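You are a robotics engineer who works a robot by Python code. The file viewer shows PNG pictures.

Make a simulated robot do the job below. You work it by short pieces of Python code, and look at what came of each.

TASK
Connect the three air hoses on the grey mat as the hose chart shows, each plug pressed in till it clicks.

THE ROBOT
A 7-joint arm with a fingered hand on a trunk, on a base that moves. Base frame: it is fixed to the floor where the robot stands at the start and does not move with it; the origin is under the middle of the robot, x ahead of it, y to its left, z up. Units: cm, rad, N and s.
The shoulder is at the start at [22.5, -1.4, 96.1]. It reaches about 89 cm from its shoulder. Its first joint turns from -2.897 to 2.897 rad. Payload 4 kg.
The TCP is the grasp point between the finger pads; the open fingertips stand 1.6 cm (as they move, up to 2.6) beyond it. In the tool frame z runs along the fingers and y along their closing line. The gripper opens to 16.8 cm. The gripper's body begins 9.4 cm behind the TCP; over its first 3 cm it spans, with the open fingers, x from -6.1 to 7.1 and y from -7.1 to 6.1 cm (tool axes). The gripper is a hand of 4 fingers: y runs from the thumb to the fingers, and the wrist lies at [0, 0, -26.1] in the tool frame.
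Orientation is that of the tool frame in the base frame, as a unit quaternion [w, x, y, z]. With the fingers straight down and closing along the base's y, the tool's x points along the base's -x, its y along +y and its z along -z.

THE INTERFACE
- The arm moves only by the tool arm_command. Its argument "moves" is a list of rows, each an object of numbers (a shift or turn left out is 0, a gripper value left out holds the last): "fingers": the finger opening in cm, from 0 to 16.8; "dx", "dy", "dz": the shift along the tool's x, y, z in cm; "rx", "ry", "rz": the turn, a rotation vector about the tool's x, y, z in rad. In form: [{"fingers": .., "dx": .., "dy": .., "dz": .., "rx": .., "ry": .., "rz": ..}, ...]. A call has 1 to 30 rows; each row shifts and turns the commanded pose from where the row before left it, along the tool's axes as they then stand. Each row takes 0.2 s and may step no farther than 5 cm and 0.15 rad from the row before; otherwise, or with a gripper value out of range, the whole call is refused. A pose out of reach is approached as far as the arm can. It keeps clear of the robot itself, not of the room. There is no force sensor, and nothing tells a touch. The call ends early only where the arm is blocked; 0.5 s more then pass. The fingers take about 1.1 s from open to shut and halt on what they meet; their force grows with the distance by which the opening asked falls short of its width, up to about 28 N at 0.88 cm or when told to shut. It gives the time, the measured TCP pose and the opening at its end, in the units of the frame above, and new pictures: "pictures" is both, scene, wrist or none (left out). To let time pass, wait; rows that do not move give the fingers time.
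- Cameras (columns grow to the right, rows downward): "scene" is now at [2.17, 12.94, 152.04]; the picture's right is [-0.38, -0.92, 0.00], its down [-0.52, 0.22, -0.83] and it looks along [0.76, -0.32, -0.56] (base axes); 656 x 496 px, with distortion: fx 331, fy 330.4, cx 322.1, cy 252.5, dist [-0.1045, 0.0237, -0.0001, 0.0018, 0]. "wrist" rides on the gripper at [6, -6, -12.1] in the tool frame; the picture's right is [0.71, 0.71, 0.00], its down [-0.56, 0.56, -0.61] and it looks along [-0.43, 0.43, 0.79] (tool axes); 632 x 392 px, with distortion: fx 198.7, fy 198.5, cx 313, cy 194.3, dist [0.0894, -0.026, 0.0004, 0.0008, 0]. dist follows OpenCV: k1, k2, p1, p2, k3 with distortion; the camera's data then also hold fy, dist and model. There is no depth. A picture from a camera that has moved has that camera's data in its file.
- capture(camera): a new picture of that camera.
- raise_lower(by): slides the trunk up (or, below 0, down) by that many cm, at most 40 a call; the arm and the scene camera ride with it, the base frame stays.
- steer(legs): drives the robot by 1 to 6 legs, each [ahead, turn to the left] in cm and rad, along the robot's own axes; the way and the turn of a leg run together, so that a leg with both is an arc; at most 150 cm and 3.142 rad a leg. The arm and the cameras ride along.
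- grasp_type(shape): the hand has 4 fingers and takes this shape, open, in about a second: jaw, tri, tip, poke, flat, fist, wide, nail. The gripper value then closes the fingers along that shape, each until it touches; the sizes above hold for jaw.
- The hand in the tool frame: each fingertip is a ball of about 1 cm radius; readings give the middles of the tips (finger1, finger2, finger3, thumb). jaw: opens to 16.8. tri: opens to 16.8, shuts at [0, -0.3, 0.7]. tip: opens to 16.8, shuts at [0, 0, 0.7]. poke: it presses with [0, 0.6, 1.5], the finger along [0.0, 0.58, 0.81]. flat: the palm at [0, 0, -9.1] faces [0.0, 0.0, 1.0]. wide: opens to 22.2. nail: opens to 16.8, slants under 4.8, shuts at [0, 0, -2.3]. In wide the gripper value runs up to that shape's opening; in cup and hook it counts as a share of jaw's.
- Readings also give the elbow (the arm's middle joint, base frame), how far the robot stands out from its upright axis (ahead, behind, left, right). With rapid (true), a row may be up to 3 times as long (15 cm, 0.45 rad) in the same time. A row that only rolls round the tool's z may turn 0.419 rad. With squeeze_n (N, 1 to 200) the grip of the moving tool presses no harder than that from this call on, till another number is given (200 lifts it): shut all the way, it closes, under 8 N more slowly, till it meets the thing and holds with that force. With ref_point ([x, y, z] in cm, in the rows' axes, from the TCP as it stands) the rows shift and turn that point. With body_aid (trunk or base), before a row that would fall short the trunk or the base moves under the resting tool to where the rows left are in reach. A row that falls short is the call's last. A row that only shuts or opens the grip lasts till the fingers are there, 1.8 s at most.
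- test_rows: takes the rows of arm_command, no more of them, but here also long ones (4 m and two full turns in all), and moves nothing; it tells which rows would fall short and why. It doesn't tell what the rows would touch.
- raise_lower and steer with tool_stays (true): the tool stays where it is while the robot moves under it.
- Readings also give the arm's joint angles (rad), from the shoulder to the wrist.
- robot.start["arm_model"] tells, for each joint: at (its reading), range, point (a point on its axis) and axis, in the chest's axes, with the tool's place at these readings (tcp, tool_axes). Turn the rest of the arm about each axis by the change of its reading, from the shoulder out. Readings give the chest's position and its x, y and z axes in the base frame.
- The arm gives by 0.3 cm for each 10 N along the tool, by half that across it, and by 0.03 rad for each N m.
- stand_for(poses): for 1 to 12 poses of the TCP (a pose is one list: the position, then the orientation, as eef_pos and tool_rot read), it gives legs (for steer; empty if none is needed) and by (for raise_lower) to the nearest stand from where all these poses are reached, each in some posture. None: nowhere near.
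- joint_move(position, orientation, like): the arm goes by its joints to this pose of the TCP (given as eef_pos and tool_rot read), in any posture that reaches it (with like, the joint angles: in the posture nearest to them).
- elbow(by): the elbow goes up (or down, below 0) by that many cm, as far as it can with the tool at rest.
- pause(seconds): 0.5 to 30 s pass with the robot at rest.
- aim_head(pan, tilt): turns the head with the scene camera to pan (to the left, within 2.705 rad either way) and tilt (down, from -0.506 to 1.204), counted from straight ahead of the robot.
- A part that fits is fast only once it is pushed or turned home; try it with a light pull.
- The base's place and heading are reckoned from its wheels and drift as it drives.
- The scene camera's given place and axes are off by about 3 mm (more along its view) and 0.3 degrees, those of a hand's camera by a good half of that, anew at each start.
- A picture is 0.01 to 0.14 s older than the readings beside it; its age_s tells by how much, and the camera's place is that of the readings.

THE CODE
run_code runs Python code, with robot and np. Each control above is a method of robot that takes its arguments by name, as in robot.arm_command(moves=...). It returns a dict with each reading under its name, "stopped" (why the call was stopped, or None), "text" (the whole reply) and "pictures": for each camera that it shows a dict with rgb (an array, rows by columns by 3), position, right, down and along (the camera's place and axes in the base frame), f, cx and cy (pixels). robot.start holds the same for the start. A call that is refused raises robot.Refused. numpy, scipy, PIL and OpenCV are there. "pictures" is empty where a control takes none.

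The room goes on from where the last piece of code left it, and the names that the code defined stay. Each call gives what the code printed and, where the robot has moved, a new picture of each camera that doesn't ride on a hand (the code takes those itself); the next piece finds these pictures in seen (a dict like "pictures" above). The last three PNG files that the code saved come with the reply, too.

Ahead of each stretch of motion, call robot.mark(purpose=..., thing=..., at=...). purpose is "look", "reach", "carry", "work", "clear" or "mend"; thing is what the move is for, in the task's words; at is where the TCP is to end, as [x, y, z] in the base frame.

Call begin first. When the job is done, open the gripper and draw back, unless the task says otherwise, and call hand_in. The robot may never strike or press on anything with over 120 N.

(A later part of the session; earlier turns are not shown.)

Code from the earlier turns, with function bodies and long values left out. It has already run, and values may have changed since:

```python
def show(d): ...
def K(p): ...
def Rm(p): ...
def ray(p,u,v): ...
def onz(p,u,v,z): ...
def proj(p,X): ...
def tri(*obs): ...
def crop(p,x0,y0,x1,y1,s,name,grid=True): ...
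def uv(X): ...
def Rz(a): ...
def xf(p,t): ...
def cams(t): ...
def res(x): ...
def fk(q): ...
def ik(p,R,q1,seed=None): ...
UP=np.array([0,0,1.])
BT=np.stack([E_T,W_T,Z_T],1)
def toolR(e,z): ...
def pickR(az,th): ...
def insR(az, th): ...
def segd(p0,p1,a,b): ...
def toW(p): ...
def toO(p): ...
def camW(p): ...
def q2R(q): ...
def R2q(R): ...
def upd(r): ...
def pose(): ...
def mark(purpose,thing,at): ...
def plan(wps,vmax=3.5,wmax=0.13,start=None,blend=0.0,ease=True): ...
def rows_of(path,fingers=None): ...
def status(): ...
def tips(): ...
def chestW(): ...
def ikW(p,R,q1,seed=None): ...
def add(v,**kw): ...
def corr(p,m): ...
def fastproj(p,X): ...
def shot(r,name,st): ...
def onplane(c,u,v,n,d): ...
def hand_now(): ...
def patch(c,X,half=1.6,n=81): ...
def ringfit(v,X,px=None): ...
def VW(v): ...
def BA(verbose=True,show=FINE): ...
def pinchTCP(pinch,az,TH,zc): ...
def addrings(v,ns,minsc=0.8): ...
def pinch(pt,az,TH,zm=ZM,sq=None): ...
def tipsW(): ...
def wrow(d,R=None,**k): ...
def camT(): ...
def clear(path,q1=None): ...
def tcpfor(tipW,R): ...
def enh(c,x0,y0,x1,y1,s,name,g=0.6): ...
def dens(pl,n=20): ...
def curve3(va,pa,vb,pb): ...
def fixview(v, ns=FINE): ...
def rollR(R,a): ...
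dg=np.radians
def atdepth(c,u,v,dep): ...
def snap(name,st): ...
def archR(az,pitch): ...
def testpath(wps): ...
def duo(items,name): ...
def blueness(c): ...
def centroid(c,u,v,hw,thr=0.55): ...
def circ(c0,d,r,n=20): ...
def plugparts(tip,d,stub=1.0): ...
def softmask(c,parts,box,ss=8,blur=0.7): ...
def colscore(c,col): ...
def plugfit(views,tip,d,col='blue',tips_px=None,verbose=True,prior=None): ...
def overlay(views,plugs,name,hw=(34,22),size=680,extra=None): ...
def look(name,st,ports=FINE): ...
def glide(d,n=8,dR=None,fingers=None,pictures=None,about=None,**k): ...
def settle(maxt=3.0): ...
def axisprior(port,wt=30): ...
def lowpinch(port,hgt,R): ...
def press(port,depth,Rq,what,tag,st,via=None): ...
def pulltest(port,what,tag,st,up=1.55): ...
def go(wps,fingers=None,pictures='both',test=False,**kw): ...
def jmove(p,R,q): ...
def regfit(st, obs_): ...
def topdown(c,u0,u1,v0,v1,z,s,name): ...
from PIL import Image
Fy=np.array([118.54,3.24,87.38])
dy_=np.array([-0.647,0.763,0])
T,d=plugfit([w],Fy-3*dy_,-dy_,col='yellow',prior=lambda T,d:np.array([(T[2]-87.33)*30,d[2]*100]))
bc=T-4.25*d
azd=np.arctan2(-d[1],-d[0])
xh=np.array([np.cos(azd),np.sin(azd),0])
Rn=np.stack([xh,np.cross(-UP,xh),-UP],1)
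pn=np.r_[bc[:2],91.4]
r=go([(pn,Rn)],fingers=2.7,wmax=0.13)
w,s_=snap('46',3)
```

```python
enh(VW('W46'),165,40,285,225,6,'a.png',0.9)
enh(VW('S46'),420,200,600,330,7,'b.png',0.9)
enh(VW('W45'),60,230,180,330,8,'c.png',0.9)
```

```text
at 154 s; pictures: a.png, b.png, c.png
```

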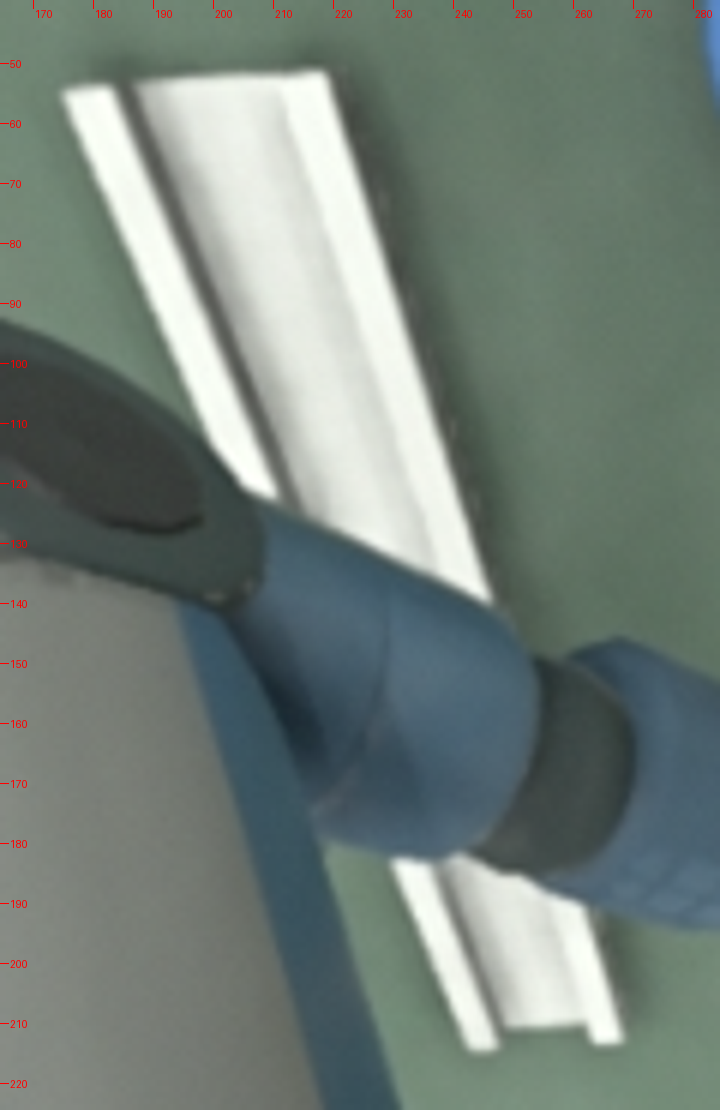

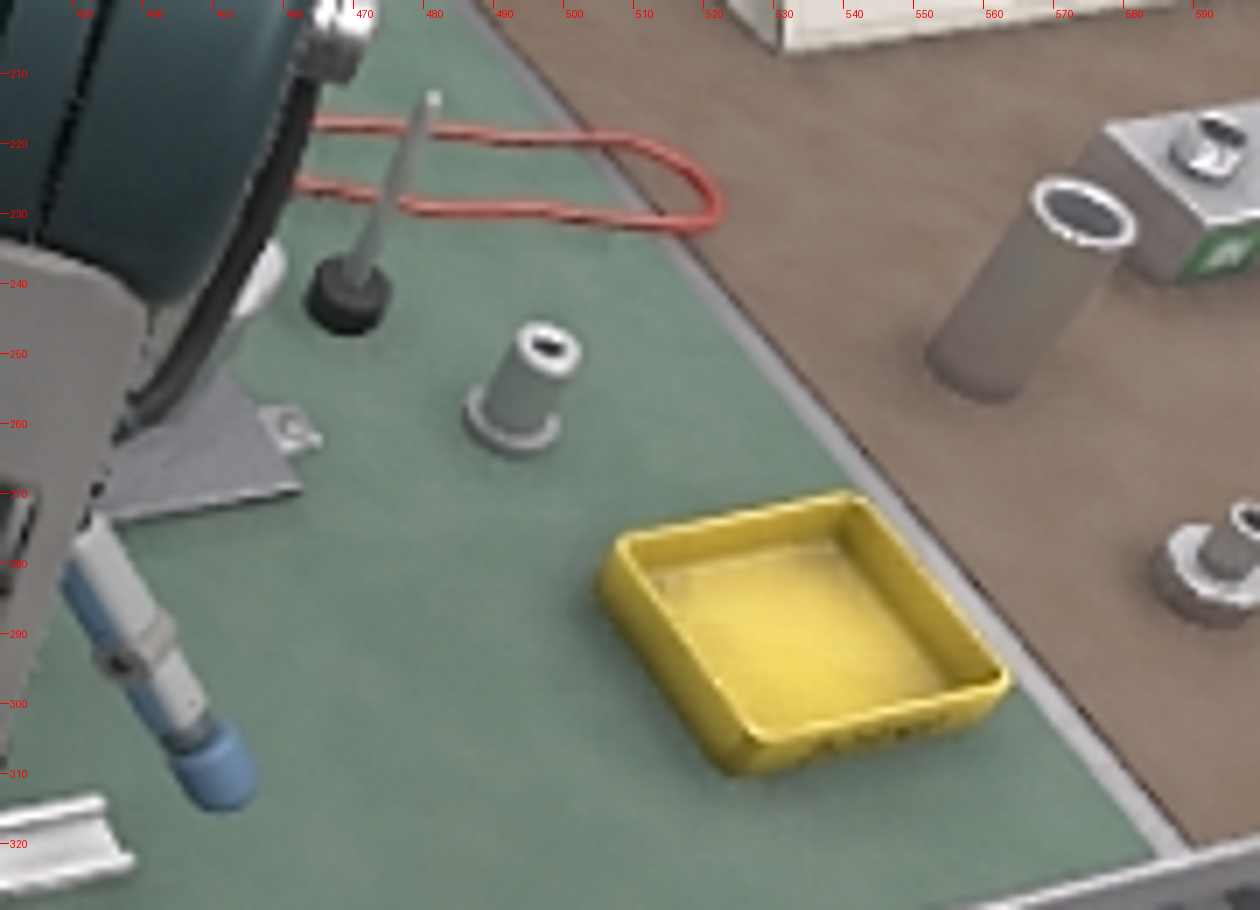

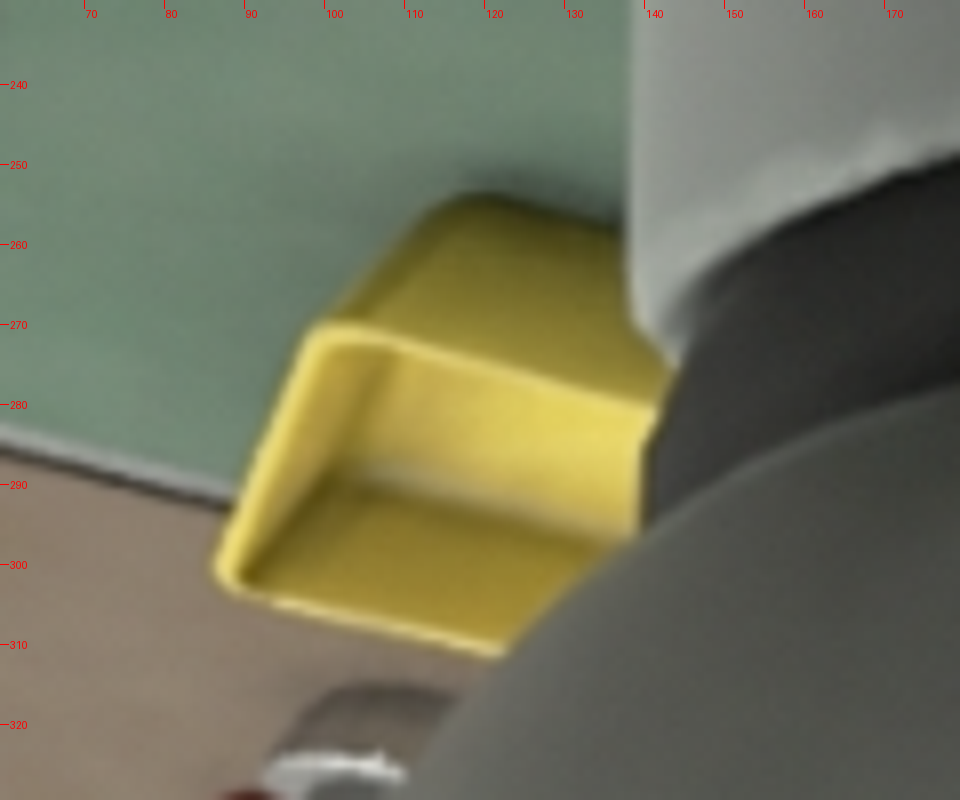

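```python
S=VW('S46');a=VW('W45');b=VW('W46')
print('tray near-left top',tri((S,528,305.5),(a,99.5,271)),'near-right top',tri((S,563,296.5),(a,87.5,301.5)))
for px in((528,305.5),(563,296.5),(541,270.5),(508,277)): print(onz(S,*px,89.6))
print('channel',tri((S,438.5,322),(b,242.3,214.3)),tri((S,434.3,313.8),(b,268.3,213)),tri((a,185.5,140),(b,242.3,214.3)))
print('ch floor',onz(b,255,210.5,86.75))
print('needle',onz(S,469,243,86.8),'tube',onz(S,492.5,259.5,86.8))
for px in((464,217),(490,218.7),(510,219.3),(519,224),(522,229),(516,231.3),(495,229.5),(475,228.6),(462,225.6)): print(onz(S,*px,86.85))
print('red plug',onz(b,510,297,87.35),onz(b,530,284.5,87.35))
topdown(S,100,200,-15,52,86.6,12,'a.png')
```

```text
tray near-left top (array([148.05,  -6.06,  89.38]), [0.15, 0.15]) near-right top (array([159.1 ,  -5.84,  89.41]), [0.05, 0.05])
[147.71  -6.33  89.6 ]
[158.95  -5.89  89.6 ]
[158.71   3.34  89.6 ]
[147.84   3.2   89.6 ]
channel (array([124.21,  -4.66,  87.19]), [0.09, 0.09]) (array([124.54,  -1.86,  86.7 ]), [0.02, 0.02]) (array([124.27,  -4.74,  87.04]), [0.03, 0.03])
ch floor [124.01  -3.29  86.75]
needle [145.89  19.83  86.8 ] tube [149.49  12.07  86.8 ]
[150.37  31.51  86.85]
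[158.83  29.07  86.85]
[165.63  27.52  86.85]
[167.33  24.79  86.85]
[166.84  22.37  86.85]
[164.1   21.75  86.85]
[157.54  23.86  86.85]
[151.13  25.5   86.85]
[147.58  27.64  86.85]
red plug [144.67  33.54  87.35] [140.8   34.42  87.35]
at 154 s; pictures: a.png
```

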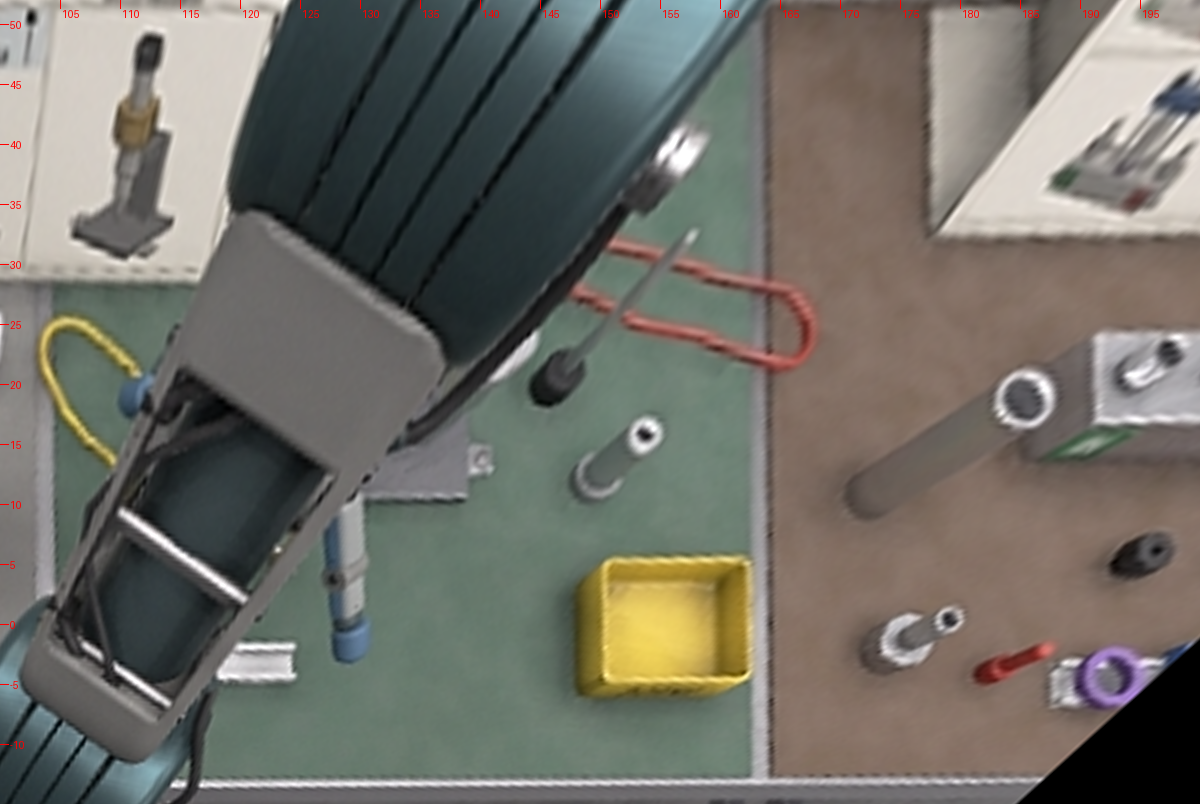

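```python
pr=lambda T,d:np.array([(T[2]-87.25)*30,d[2]*100])
T2,d2=plugfit([VW('W45'),VW('W46')],[124.02,4.15,87.3],[0.64,-0.77,0],col='yellow',prior=lambda T,d:np.array([d[2]*100]))
T2b,d2b=plugfit([VW('W45')],[124.02,4.15,87.3],[0.64,-0.77,0],col='yellow',prior=pr)
T1,d1=plugfit([VW('W45'),VW('W46')],T,d,col='yellow',prior=lambda T,d:np.array([d[2]*100]))
overlay([VW('W45'),VW('W46')],[(T2,d2)],'a.png',(40,40))
print(tri((VW('W45'),268,189.3),(VW('W46'),320,211)))
```

```text
tip [124.08   4.07  87.39] dir [ 0.66 -0.75 -0.  ] lean 90.0
tip [124.2    4.03  87.25] dir [ 0.66 -0.76 -0.  ] lean 89.9
tip [119.99   0.93  87.2 ] dir [ 0.65 -0.76 -0.  ] lean 90.0
(array([124.41,   4.25,  86.96]), [0.03, 0.03])
at 154 s; pictures: a.png
```

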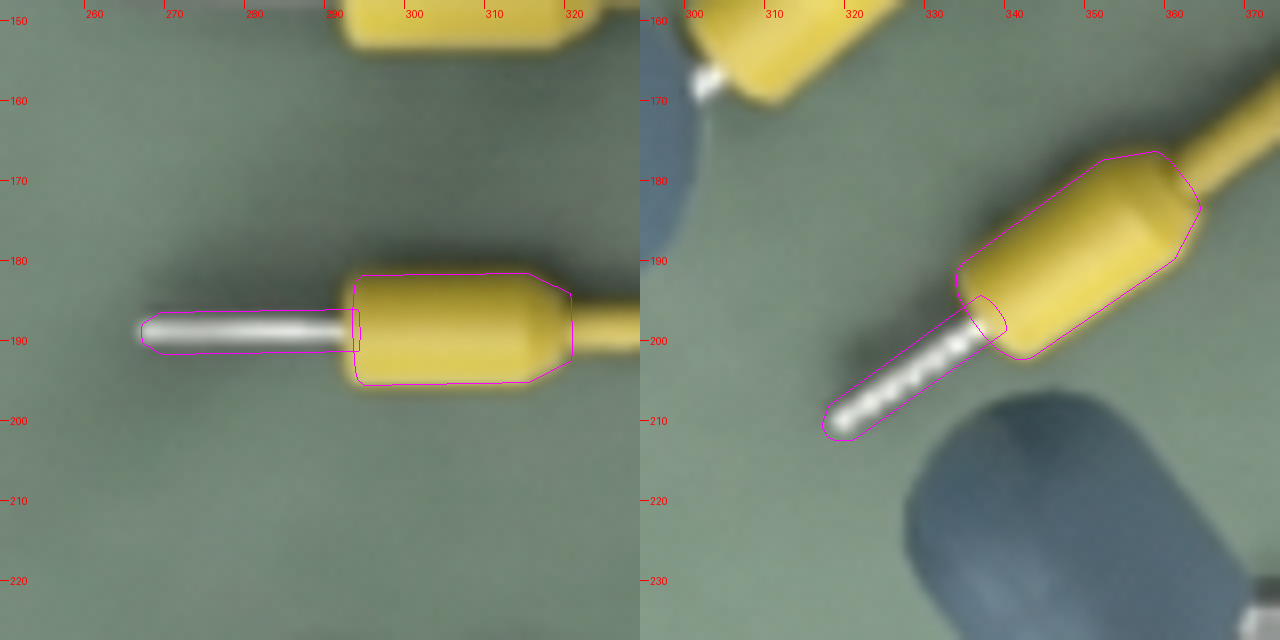

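```python
b2=np.array([124.17,4.04,0])-4.25*np.array([0.657,-0.754,0])
Rg2=pickR(dg(-49)-np.pi/2,0)
mark('mend','yellow hose plug',[b2[0],b2[1],88])
upd(robot.grasp_type(shape='jaw'));status()
rows=rows_of(plan([(b2+[0,0,91.5],Rg2)],wmax=0.13),4.0)
p_=(b2+[0,0,91.5],Rg2)
rows+=[dict(dz=x,fingers=4.0) for x in(0.6,1.1,1.0,0.7,0.35)]
print(len(rows))
upd(robot.arm_command(moves=rows,squeeze_n=15));status();print(tips());print(tipsW())
w,s_=snap('47',3)
enh(w,250,130,380,240,8,'a.png',0.8)
```

```text
t 154.8 tcp [117.11   4.17  91.5 ] z [ 0. -0. -1.] e [-1.    0.07 -0.  ] w 16.61 q [-0.199, 0.822, 0.169, 2.204, 0.003, 0.764, 0.239] stop None
13
t 157.9 tcp [121.4    7.12  88.02] z [ 0.  0. -1.] e [-0.76 -0.65 -0.  ] w 4.04 q [-0.056, 0.681, 0.361, 2.08, -0.002, 0.696, -0.541] stop None
[[ 2.11  2.14  0.72]
 [-2.06  2.13  0.71]
 [-2.02 -1.98  0.69]
 [ 2.01 -2.04  0.58]]
[[118.4    7.37  87.29]
 [121.57  10.08  87.32]
 [124.22   6.94  87.34]
 [121.2    4.27  87.43]]
at 158 s; pictures: scene, a.png
```

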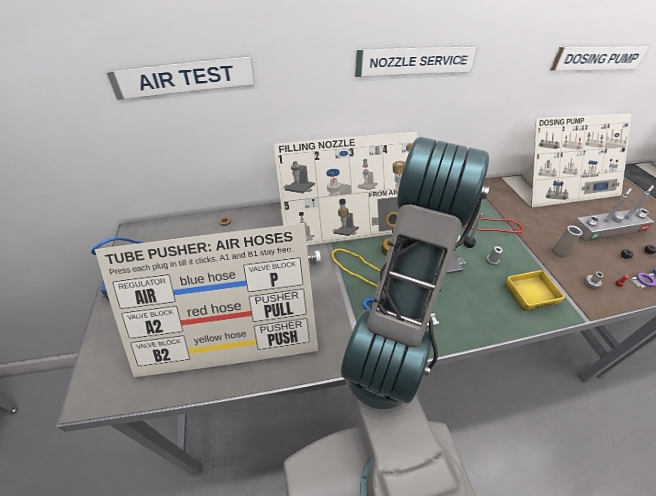

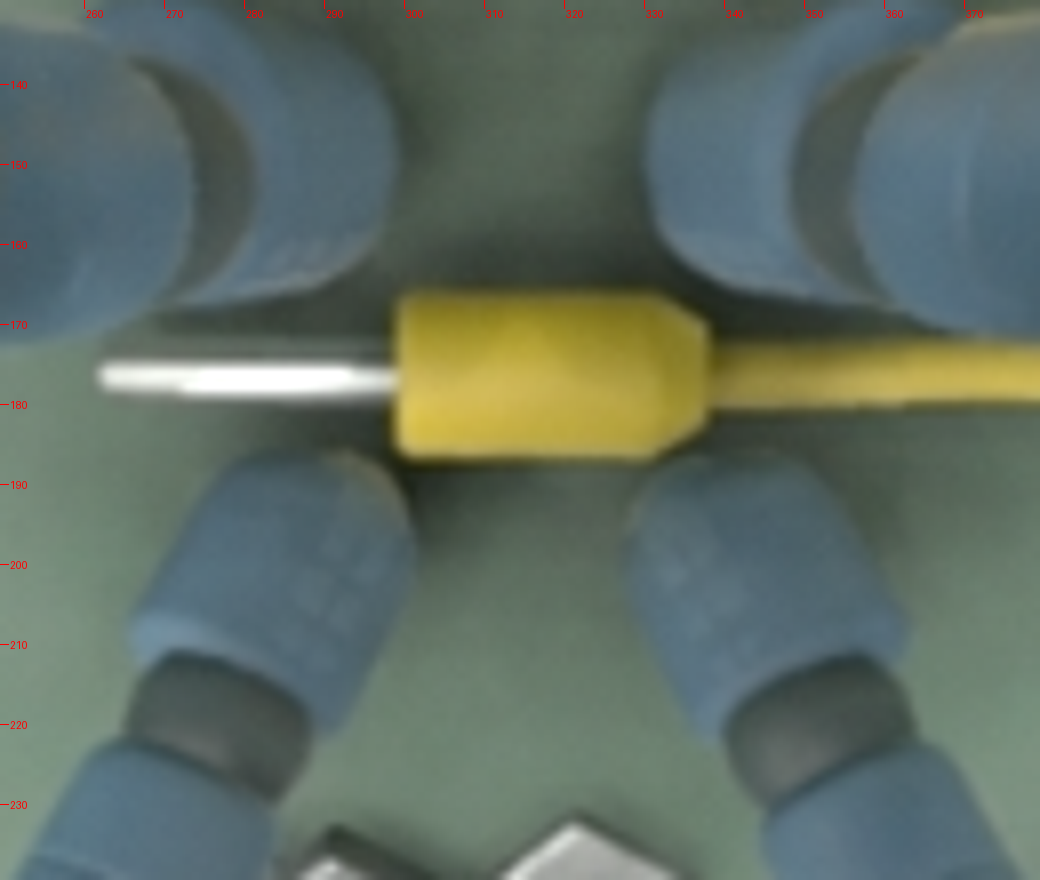

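```python
upd(robot.arm_command(moves=[{'fingers':0}],squeeze_n=15));status();print(tips());print(tipsW())
w,s_=snap('48',3)
enh(w,250,130,380,240,8,'a.png',0.8)
```

```text
t 158.7 tcp [121.43   7.14  88.02] z [ 0.    0.01 -1.  ] e [-0.76 -0.65 -0.01] w 2.6 q [-0.056, 0.681, 0.361, 2.08, -0.002, 0.695, -0.541] stop None
[[ 1.7   1.69  0.72]
 [-1.52  1.51  0.68]
 [-1.5  -1.53  0.72]
 [ 1.57 -1.54  0.63]]
[[119.04   7.31  87.29]
 [121.6    9.28  87.35]
 [123.56   6.97  87.3 ]
 [121.25   4.96  87.37]]
at 159 s; pictures: scene, a.png
```

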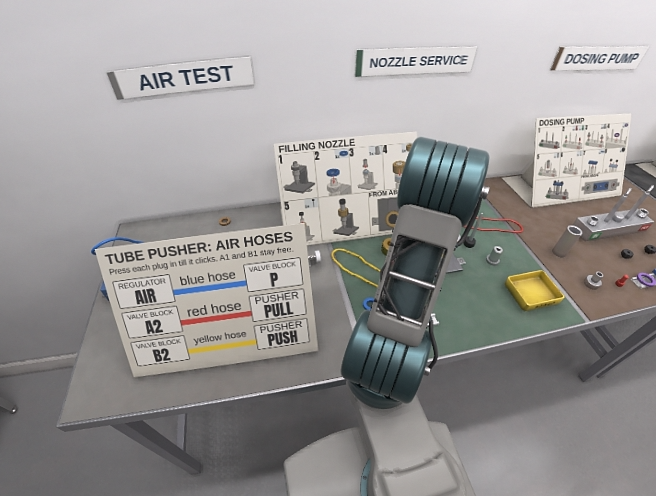

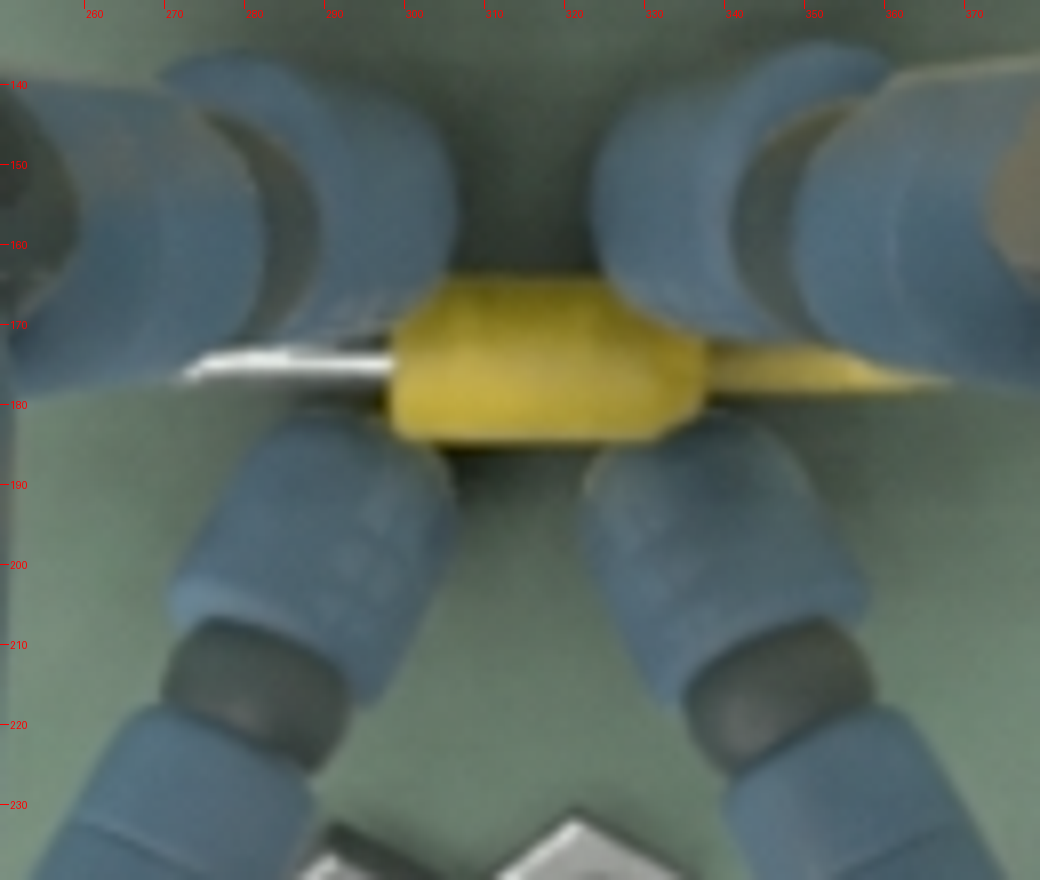

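```python
p0=pose()[0]
mark('carry','yellow hose',p0+[1,-1,4])
rows=[wrow(d) for d in([0,0,0.8],[0.1,-0.1,1.4],[0.4,-0.4,1.4],[0.4,-0.4,0.7])]
upd(robot.arm_command(moves=rows));status();print(tips())
w,s_=snap('49',3)
enh(w,250,130,380,240,8,'a.png',0.8)
```

```text
t 159.9 tcp [122.46   6.16  92.01] z [-0.  0. -1.] e [-0.76 -0.65  0.  ] w 2.4 q [-0.031, 0.689, 0.248, 2.072, -0.005, 0.82, -0.572] stop None
[[ 1.36  1.33  0.56]
 [-1.41  1.36  0.6 ]
 [-1.39 -1.36  0.62]
 [ 1.39 -1.39  0.64]]
at 160 s; pictures: scene, a.png
```

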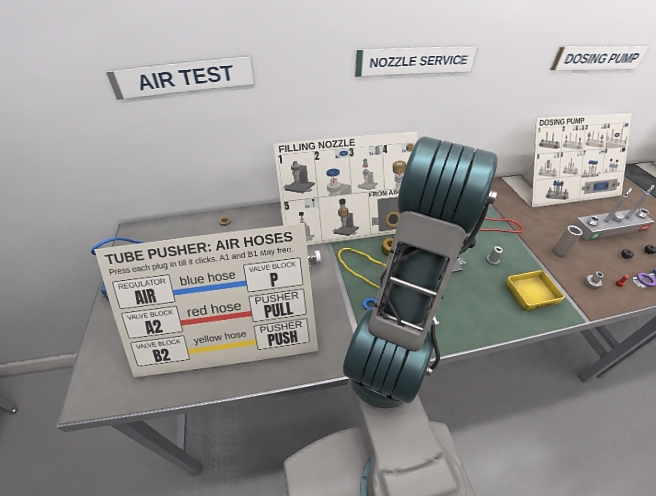

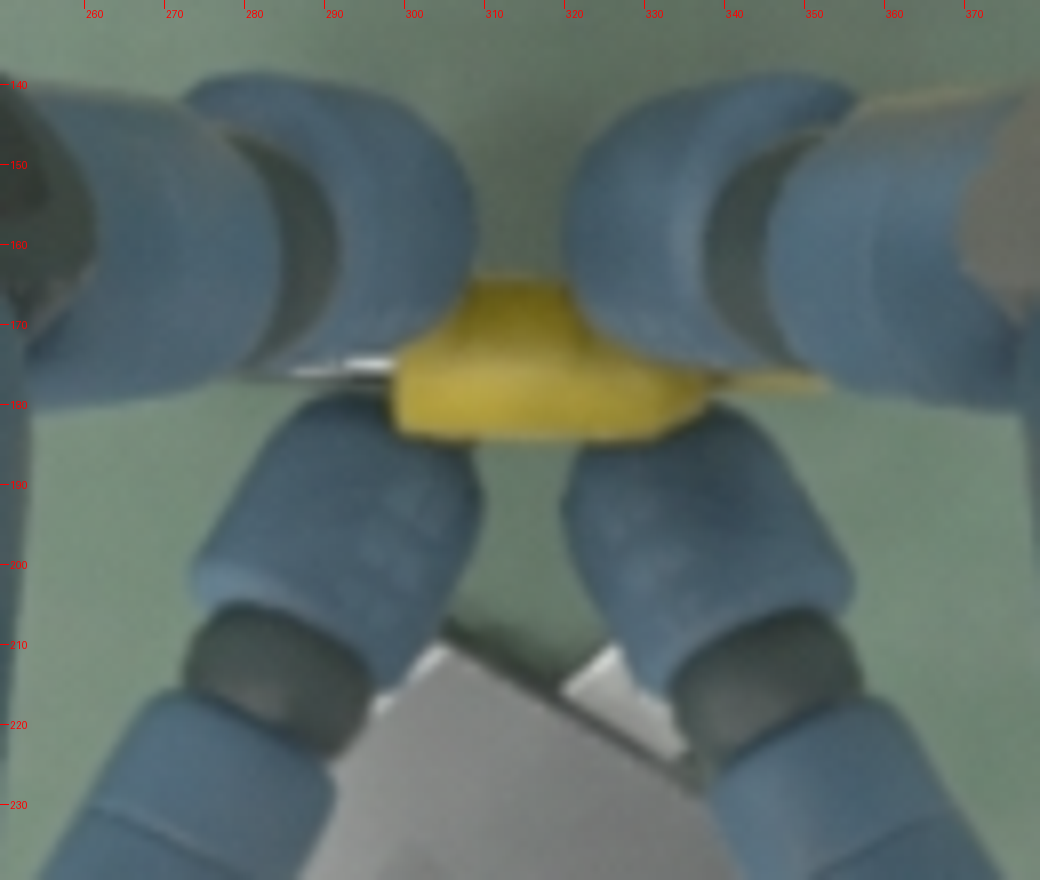

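```python
a_=dg(12)
Rt0=toolR(np.array([0,-1.,0]),np.array([0,0,-1.]))
Rt=toolR(np.array([0,-1.,0]),np.array([-np.sin(a_),0,-np.cos(a_)]))
print((Rt@BT).T)
pt=np.array([153.1,-1.4,89.5])
Rmid=pickR(dg(-30)-np.pi/2,0)
wps=[([131,0,96],Rmid),([147,-1.4,95],Rt0),(pt+[0,0,2.5],Rt),(pt,Rt)]
testpath(wps)
clear([(np.array(p,float),R) for p,R in wps])
print(len(plan(wps,vmax=4.2,blend=2)))
```

```text
[[ 0.   -1.   -0.  ]
 [-0.98  0.    0.21]
 [-0.21  0.   -0.98]]
every row is in reach

[131.   0.  96.] q [-0.03  0.99  0.23  1.93 -0.    0.98 -1.21] J5 [125.96  -3.6  126.28] J6 [131.    -0.01 122.08] rear [0.29 0.5  0.82]
[147.   -1.4  95. ] q [-0.03  1.21  0.74  1.17 -0.    1.23 -1.95] J5 [140.52  -4.17 123.6 ] J6 [147.01  -1.4  121.08] rear [-0.    0.57  0.82]
no ik [153.1  -1.4  92. ]
no ik [153.1  -1.4  89.5]
12
at 160 s; pictures: scene
```

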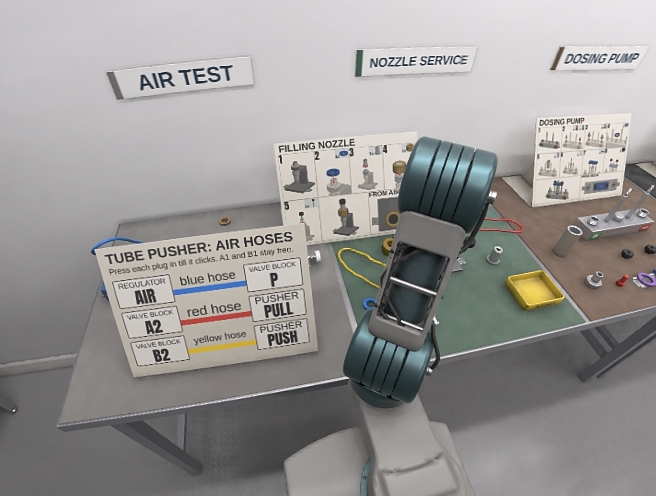

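```python
a_=dg(6)
Rt=toolR(np.array([0,-1.,0]),np.array([-np.sin(a_),0,-np.cos(a_)]))
pt=np.array([152.9,-1.4,89.7])
wps=[([131,0,96],Rmid),([147,-1.4,94.5],Rt0),(pt+[0,0,2.5],Rt),(pt,Rt)]
mark('carry','yellow hose',pt)
r=go(wps,vmax=4.2,blend=2);print(tips())
w,s_=snap('50',3)
enh(w,250,130,380,240,8,'a.png',0.8)
Image.fromarray(w['rgb']).resize((1264,784),Image.LANCZOS).save('b.png')
```

```text
t 162.6 tcp [152.83  -1.48  89.75] z [-0.11  0.   -0.99] e [-0. -1. -0.] w 2.42 q [0.691, 0.415, 0.785, 1.29, -0.122, 1.157, -1.768] stop None
[[ 1.36  1.33  0.56]
 [-1.41  1.36  0.6 ]
 [-1.32 -1.26  0.55]
 [ 1.34 -1.29  0.54]]
at 163 s; pictures: scene, a.png, b.png
```

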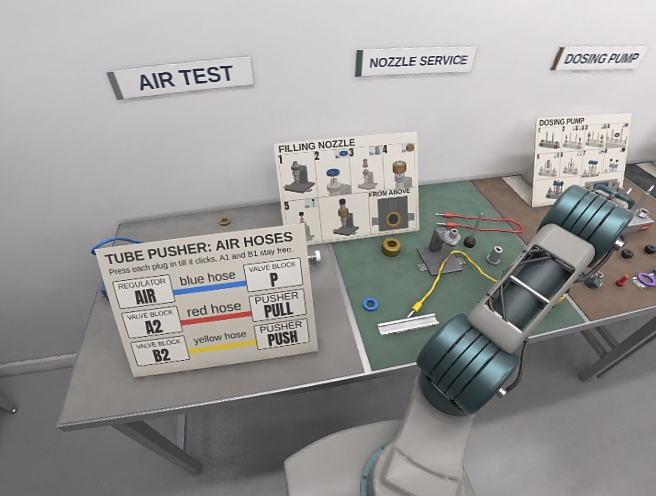

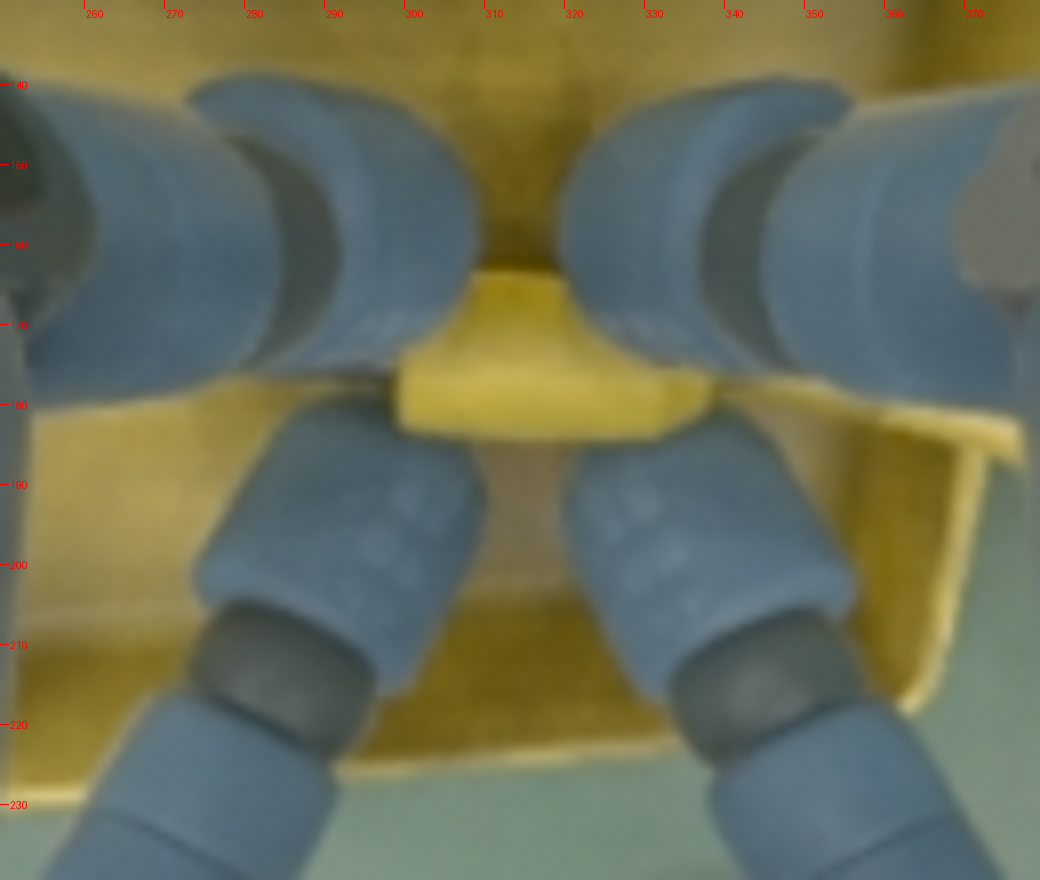

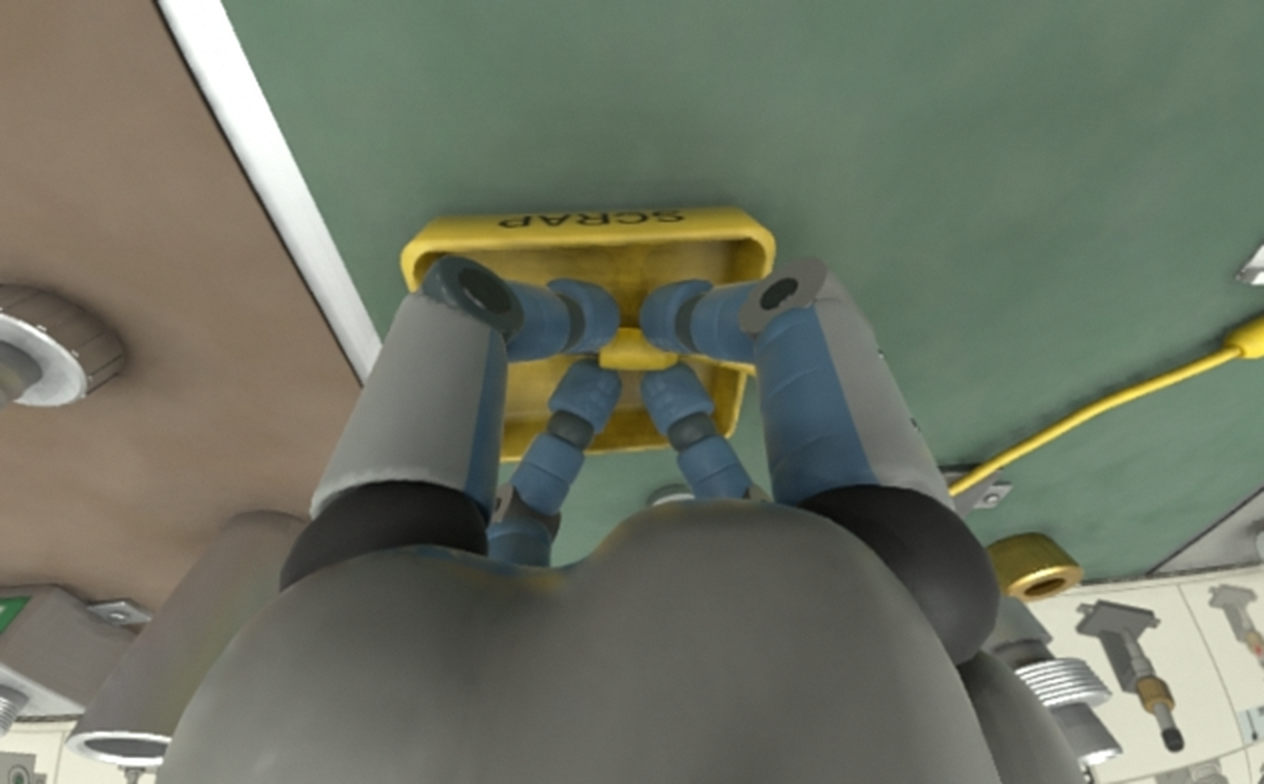

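```python
p0=pose()[0]
mark('clear','yellow hose plug',[146,0.5,96])
rows=[{'fingers':4.2}]+rows_of(plan([(p0+[0,0,4.5],Rt),([146,0.5,96.5],pickR(dg(-12)-np.pi/2,0))],vmax=2.5,blend=1.5),4.2)
upd(robot.arm_command(moves=rows));status()
w,s_=snap('51',3)
Image.fromarray(w['rgb']).resize((1264,784),Image.LANCZOS).save('b.png')
enh(s_,390,200,590,340,6,'a.png',0.9)
```

```text
t 165.5 tcp [146.03   0.57  96.36] z [ 0.    0.01 -1.  ] e [-0.2  -0.98 -0.01] w 4.24 q [0.48, 0.529, 0.463, 1.576, -0.005, 1.098, -1.576] stop None
at 165 s; pictures: scene, b.png, a.png
```

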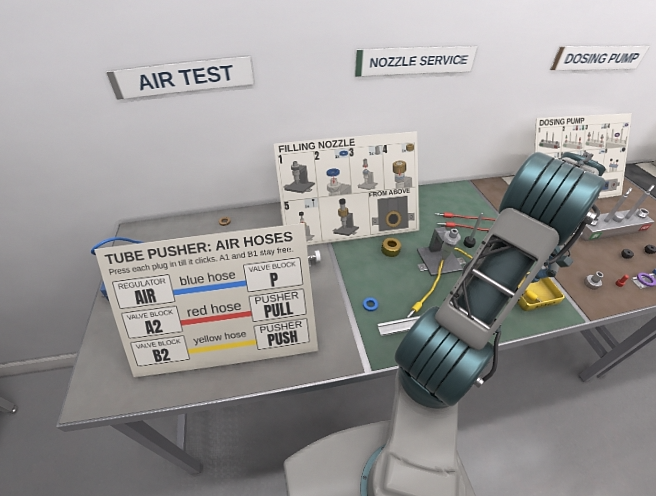

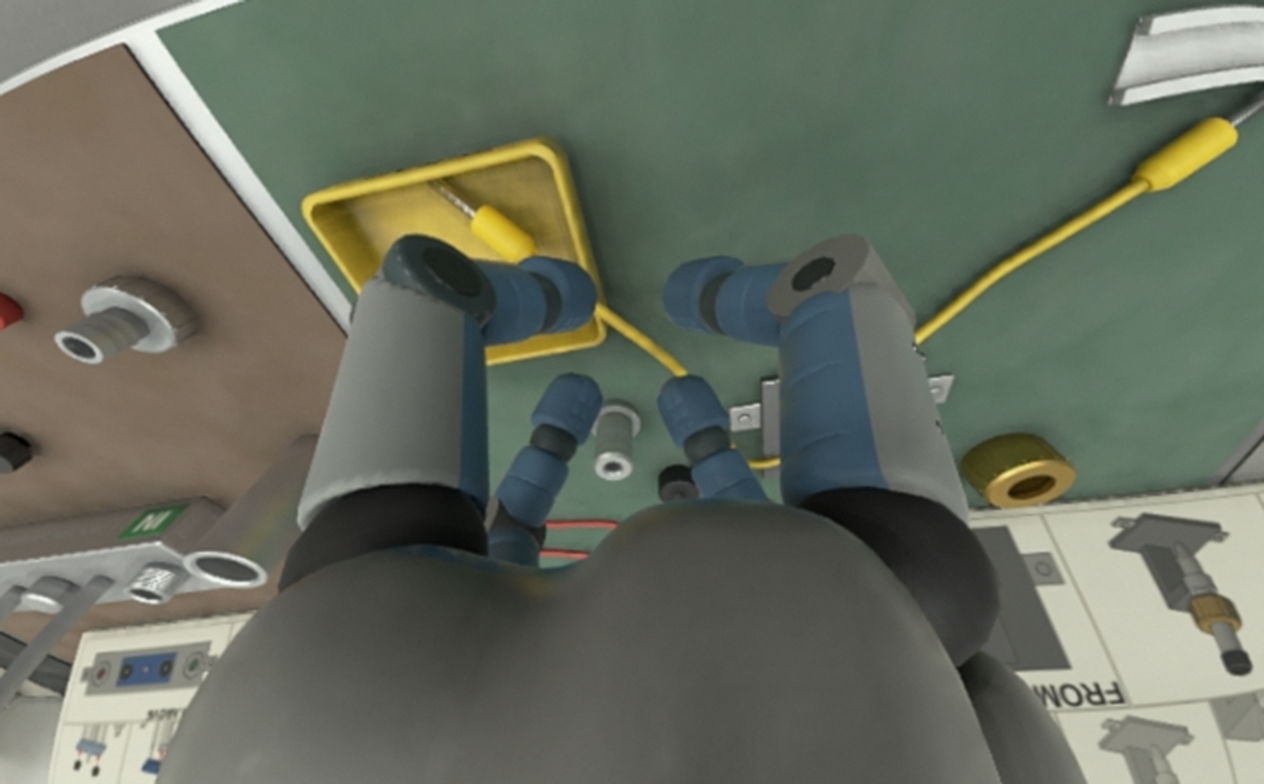

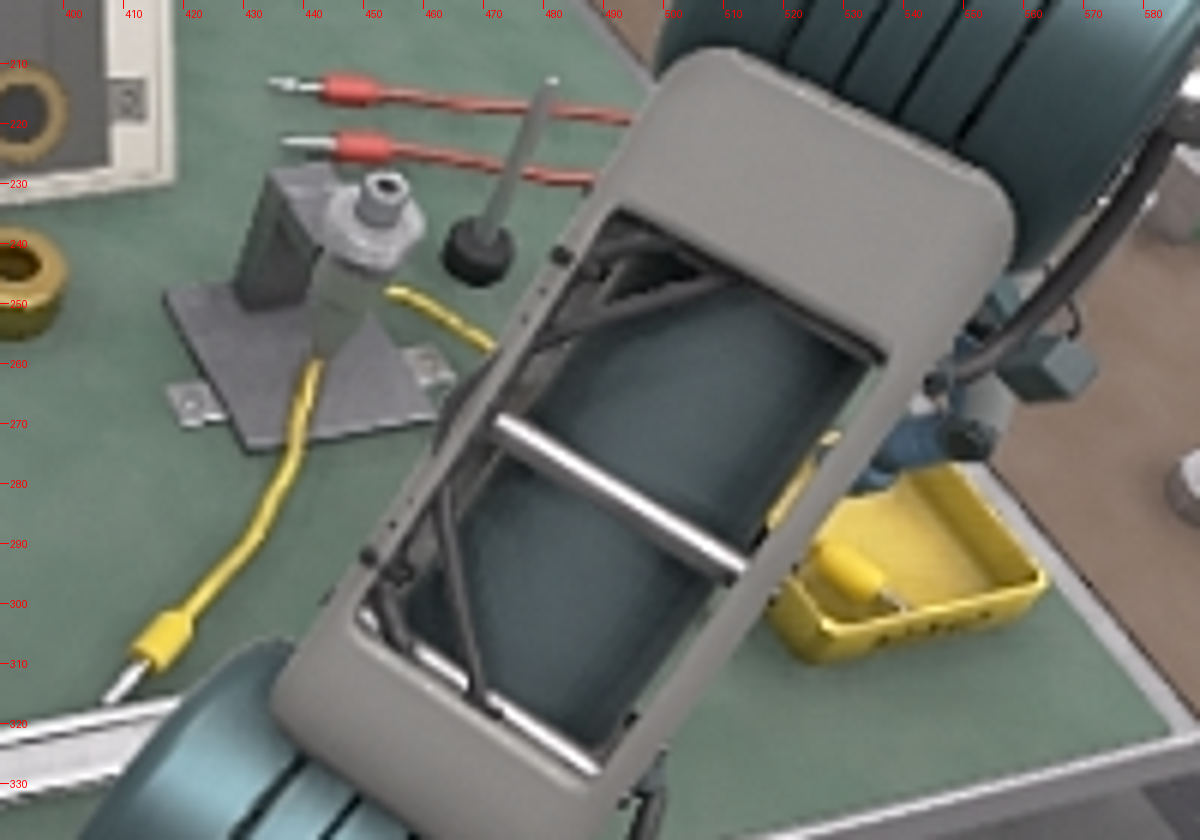

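```python
S=VW('S51');w=VW('W51');S0=VW('S50')
enh(S0,400,205,520,315,9,'a.png',0.9)
enh(w,200,70,400,260,5,'b.png',0.9)
enh(VW('W50'),440,200,632,392,5,'c.png',0.9)
for px in((421,302),(432,289),(439,275),(442,260),(454,247.5),(462,251),(471,258)): print(onz(S,*px,87.1))
print('plate',[onz(S,*px,86.9) for px in((417,249),(430.5,274),(462,269))])
T,d=plugfit([w,S],onz(w,215,89,87),onz(w,215,89,87)-onz(w,262,127,88.5),col='yellow')
print(tri((w,252,117),(S,531,294)))
for px in((300,155),(320,168),(341,186)):
    print(px,[onz(w,*px,z) for z in(89.7,89.2,88.7)])
```

```text
[122.38   1.93  87.1 ]
[126.93   5.3   87.1 ]
[130.88   9.46  87.1 ]
[134.18  14.56  87.1 ]
[140.04  18.59  87.1 ]
[141.76  16.76  87.1 ]
[143.06  13.59  87.1 ]
plate [array([128.83,  20.35,  86.9 ]), array([128.8 ,  10.43,  86.9 ]), array([138.49,  10.35,  86.9 ])]
tip [154.87  -4.79  86.42] dir [ 0.74 -0.43 -0.51] lean 59.2
(array([151.59,  -2.79,  88.61]), [0.02, 0.02])
(300, 155) [array([147.81,   1.52,  89.7 ]), array([147.9 ,   1.76,  89.2 ]), array([147.99,   2.01,  88.7 ])]
(320, 168) [array([146.02,   3.5 ,  89.7 ]), array([146.07,   3.8 ,  89.2 ]), array([146.11,   4.09,  88.7 ])]
(341, 186) [array([144.04,   6.43,  89.7 ]), array([144.03,   6.8 ,  89.2 ]), array([144.02,   7.17,  88.7 ])]
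at 165 s; pictures: a.png, b.png, c.png
```

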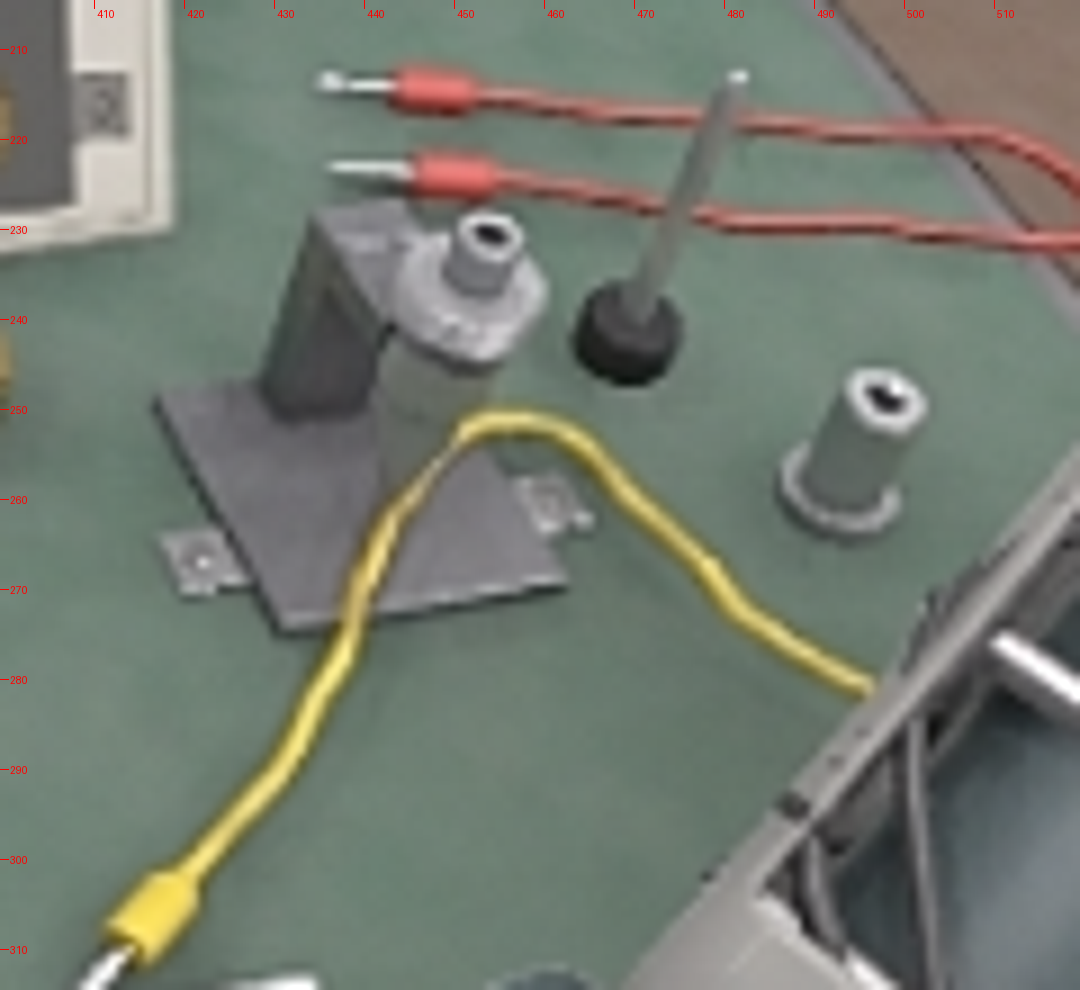

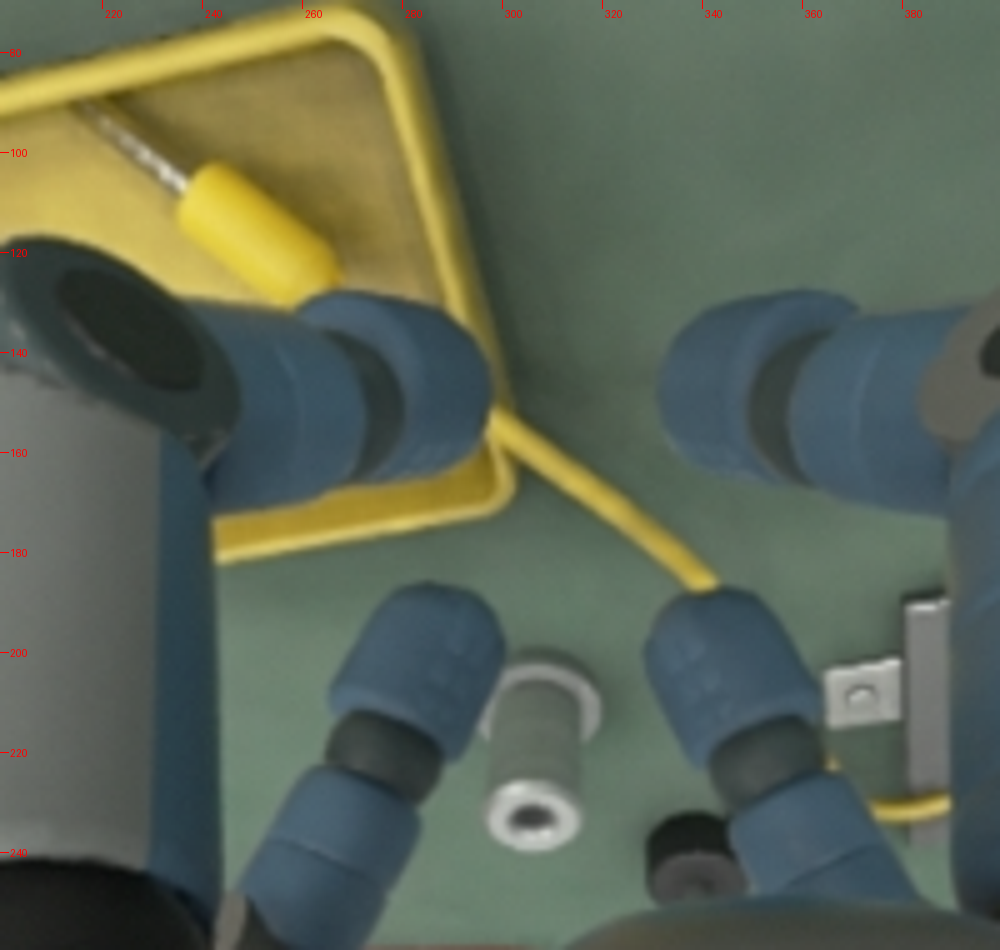

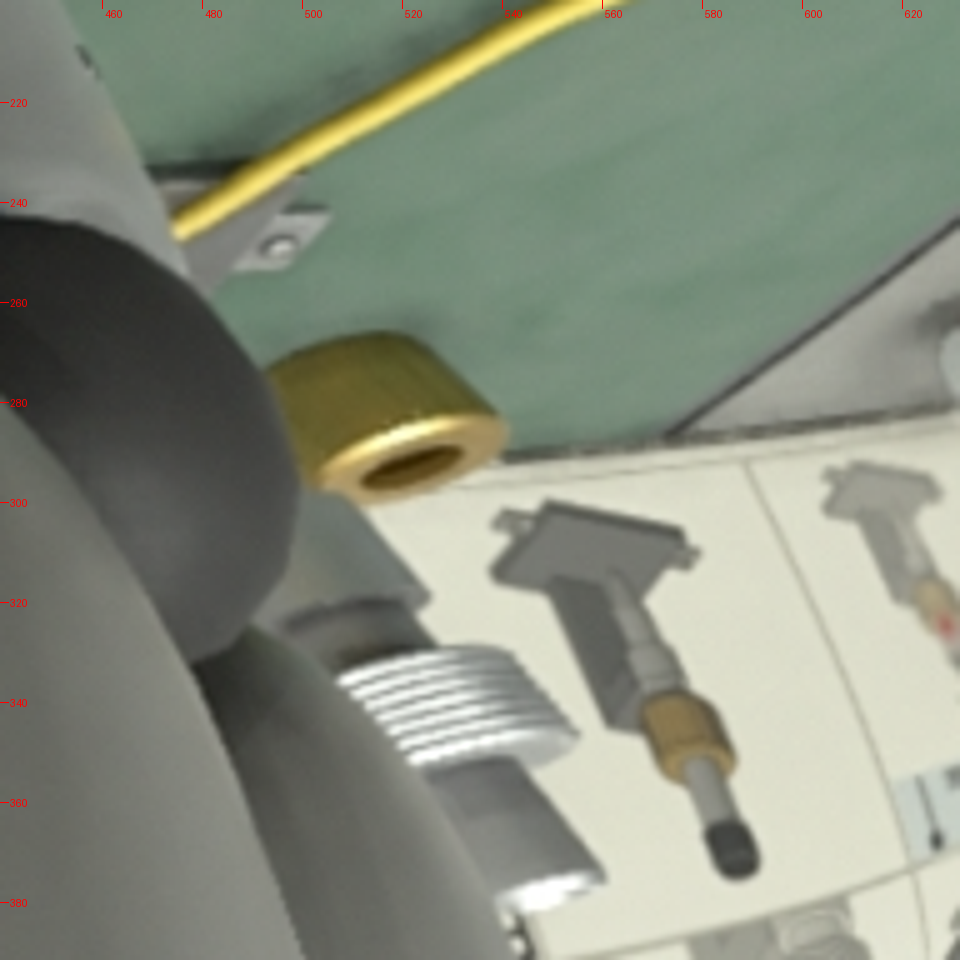

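```python
Rc=pickR(dg(-57)-np.pi/2,0)
mark('reach','yellow hose',[144.3,6.3,89.3])
r=go([([144.3,6.3,92.8],Rc)],fingers=3.6,vmax=2.5)
w,s_=snap('52',3)
Image.fromarray(w['rgb']).resize((1264,784),Image.LANCZOS).save('b.png')
enh(s_,390,200,590,340,6,'a.png',0.9)
enh(w,230,100,400,230,6,'c.png',0.9)
```

```text
t 167.4 tcp [144.22   6.5   93.  ] z [-0.   -0.01 -1.  ] e [-0.84 -0.54  0.01] w 3.51 q [0.365, 0.543, 0.63, 1.433, 0.01, 1.086, -0.693] stop None
at 167 s; pictures: scene, b.png, a.png, c.png
```

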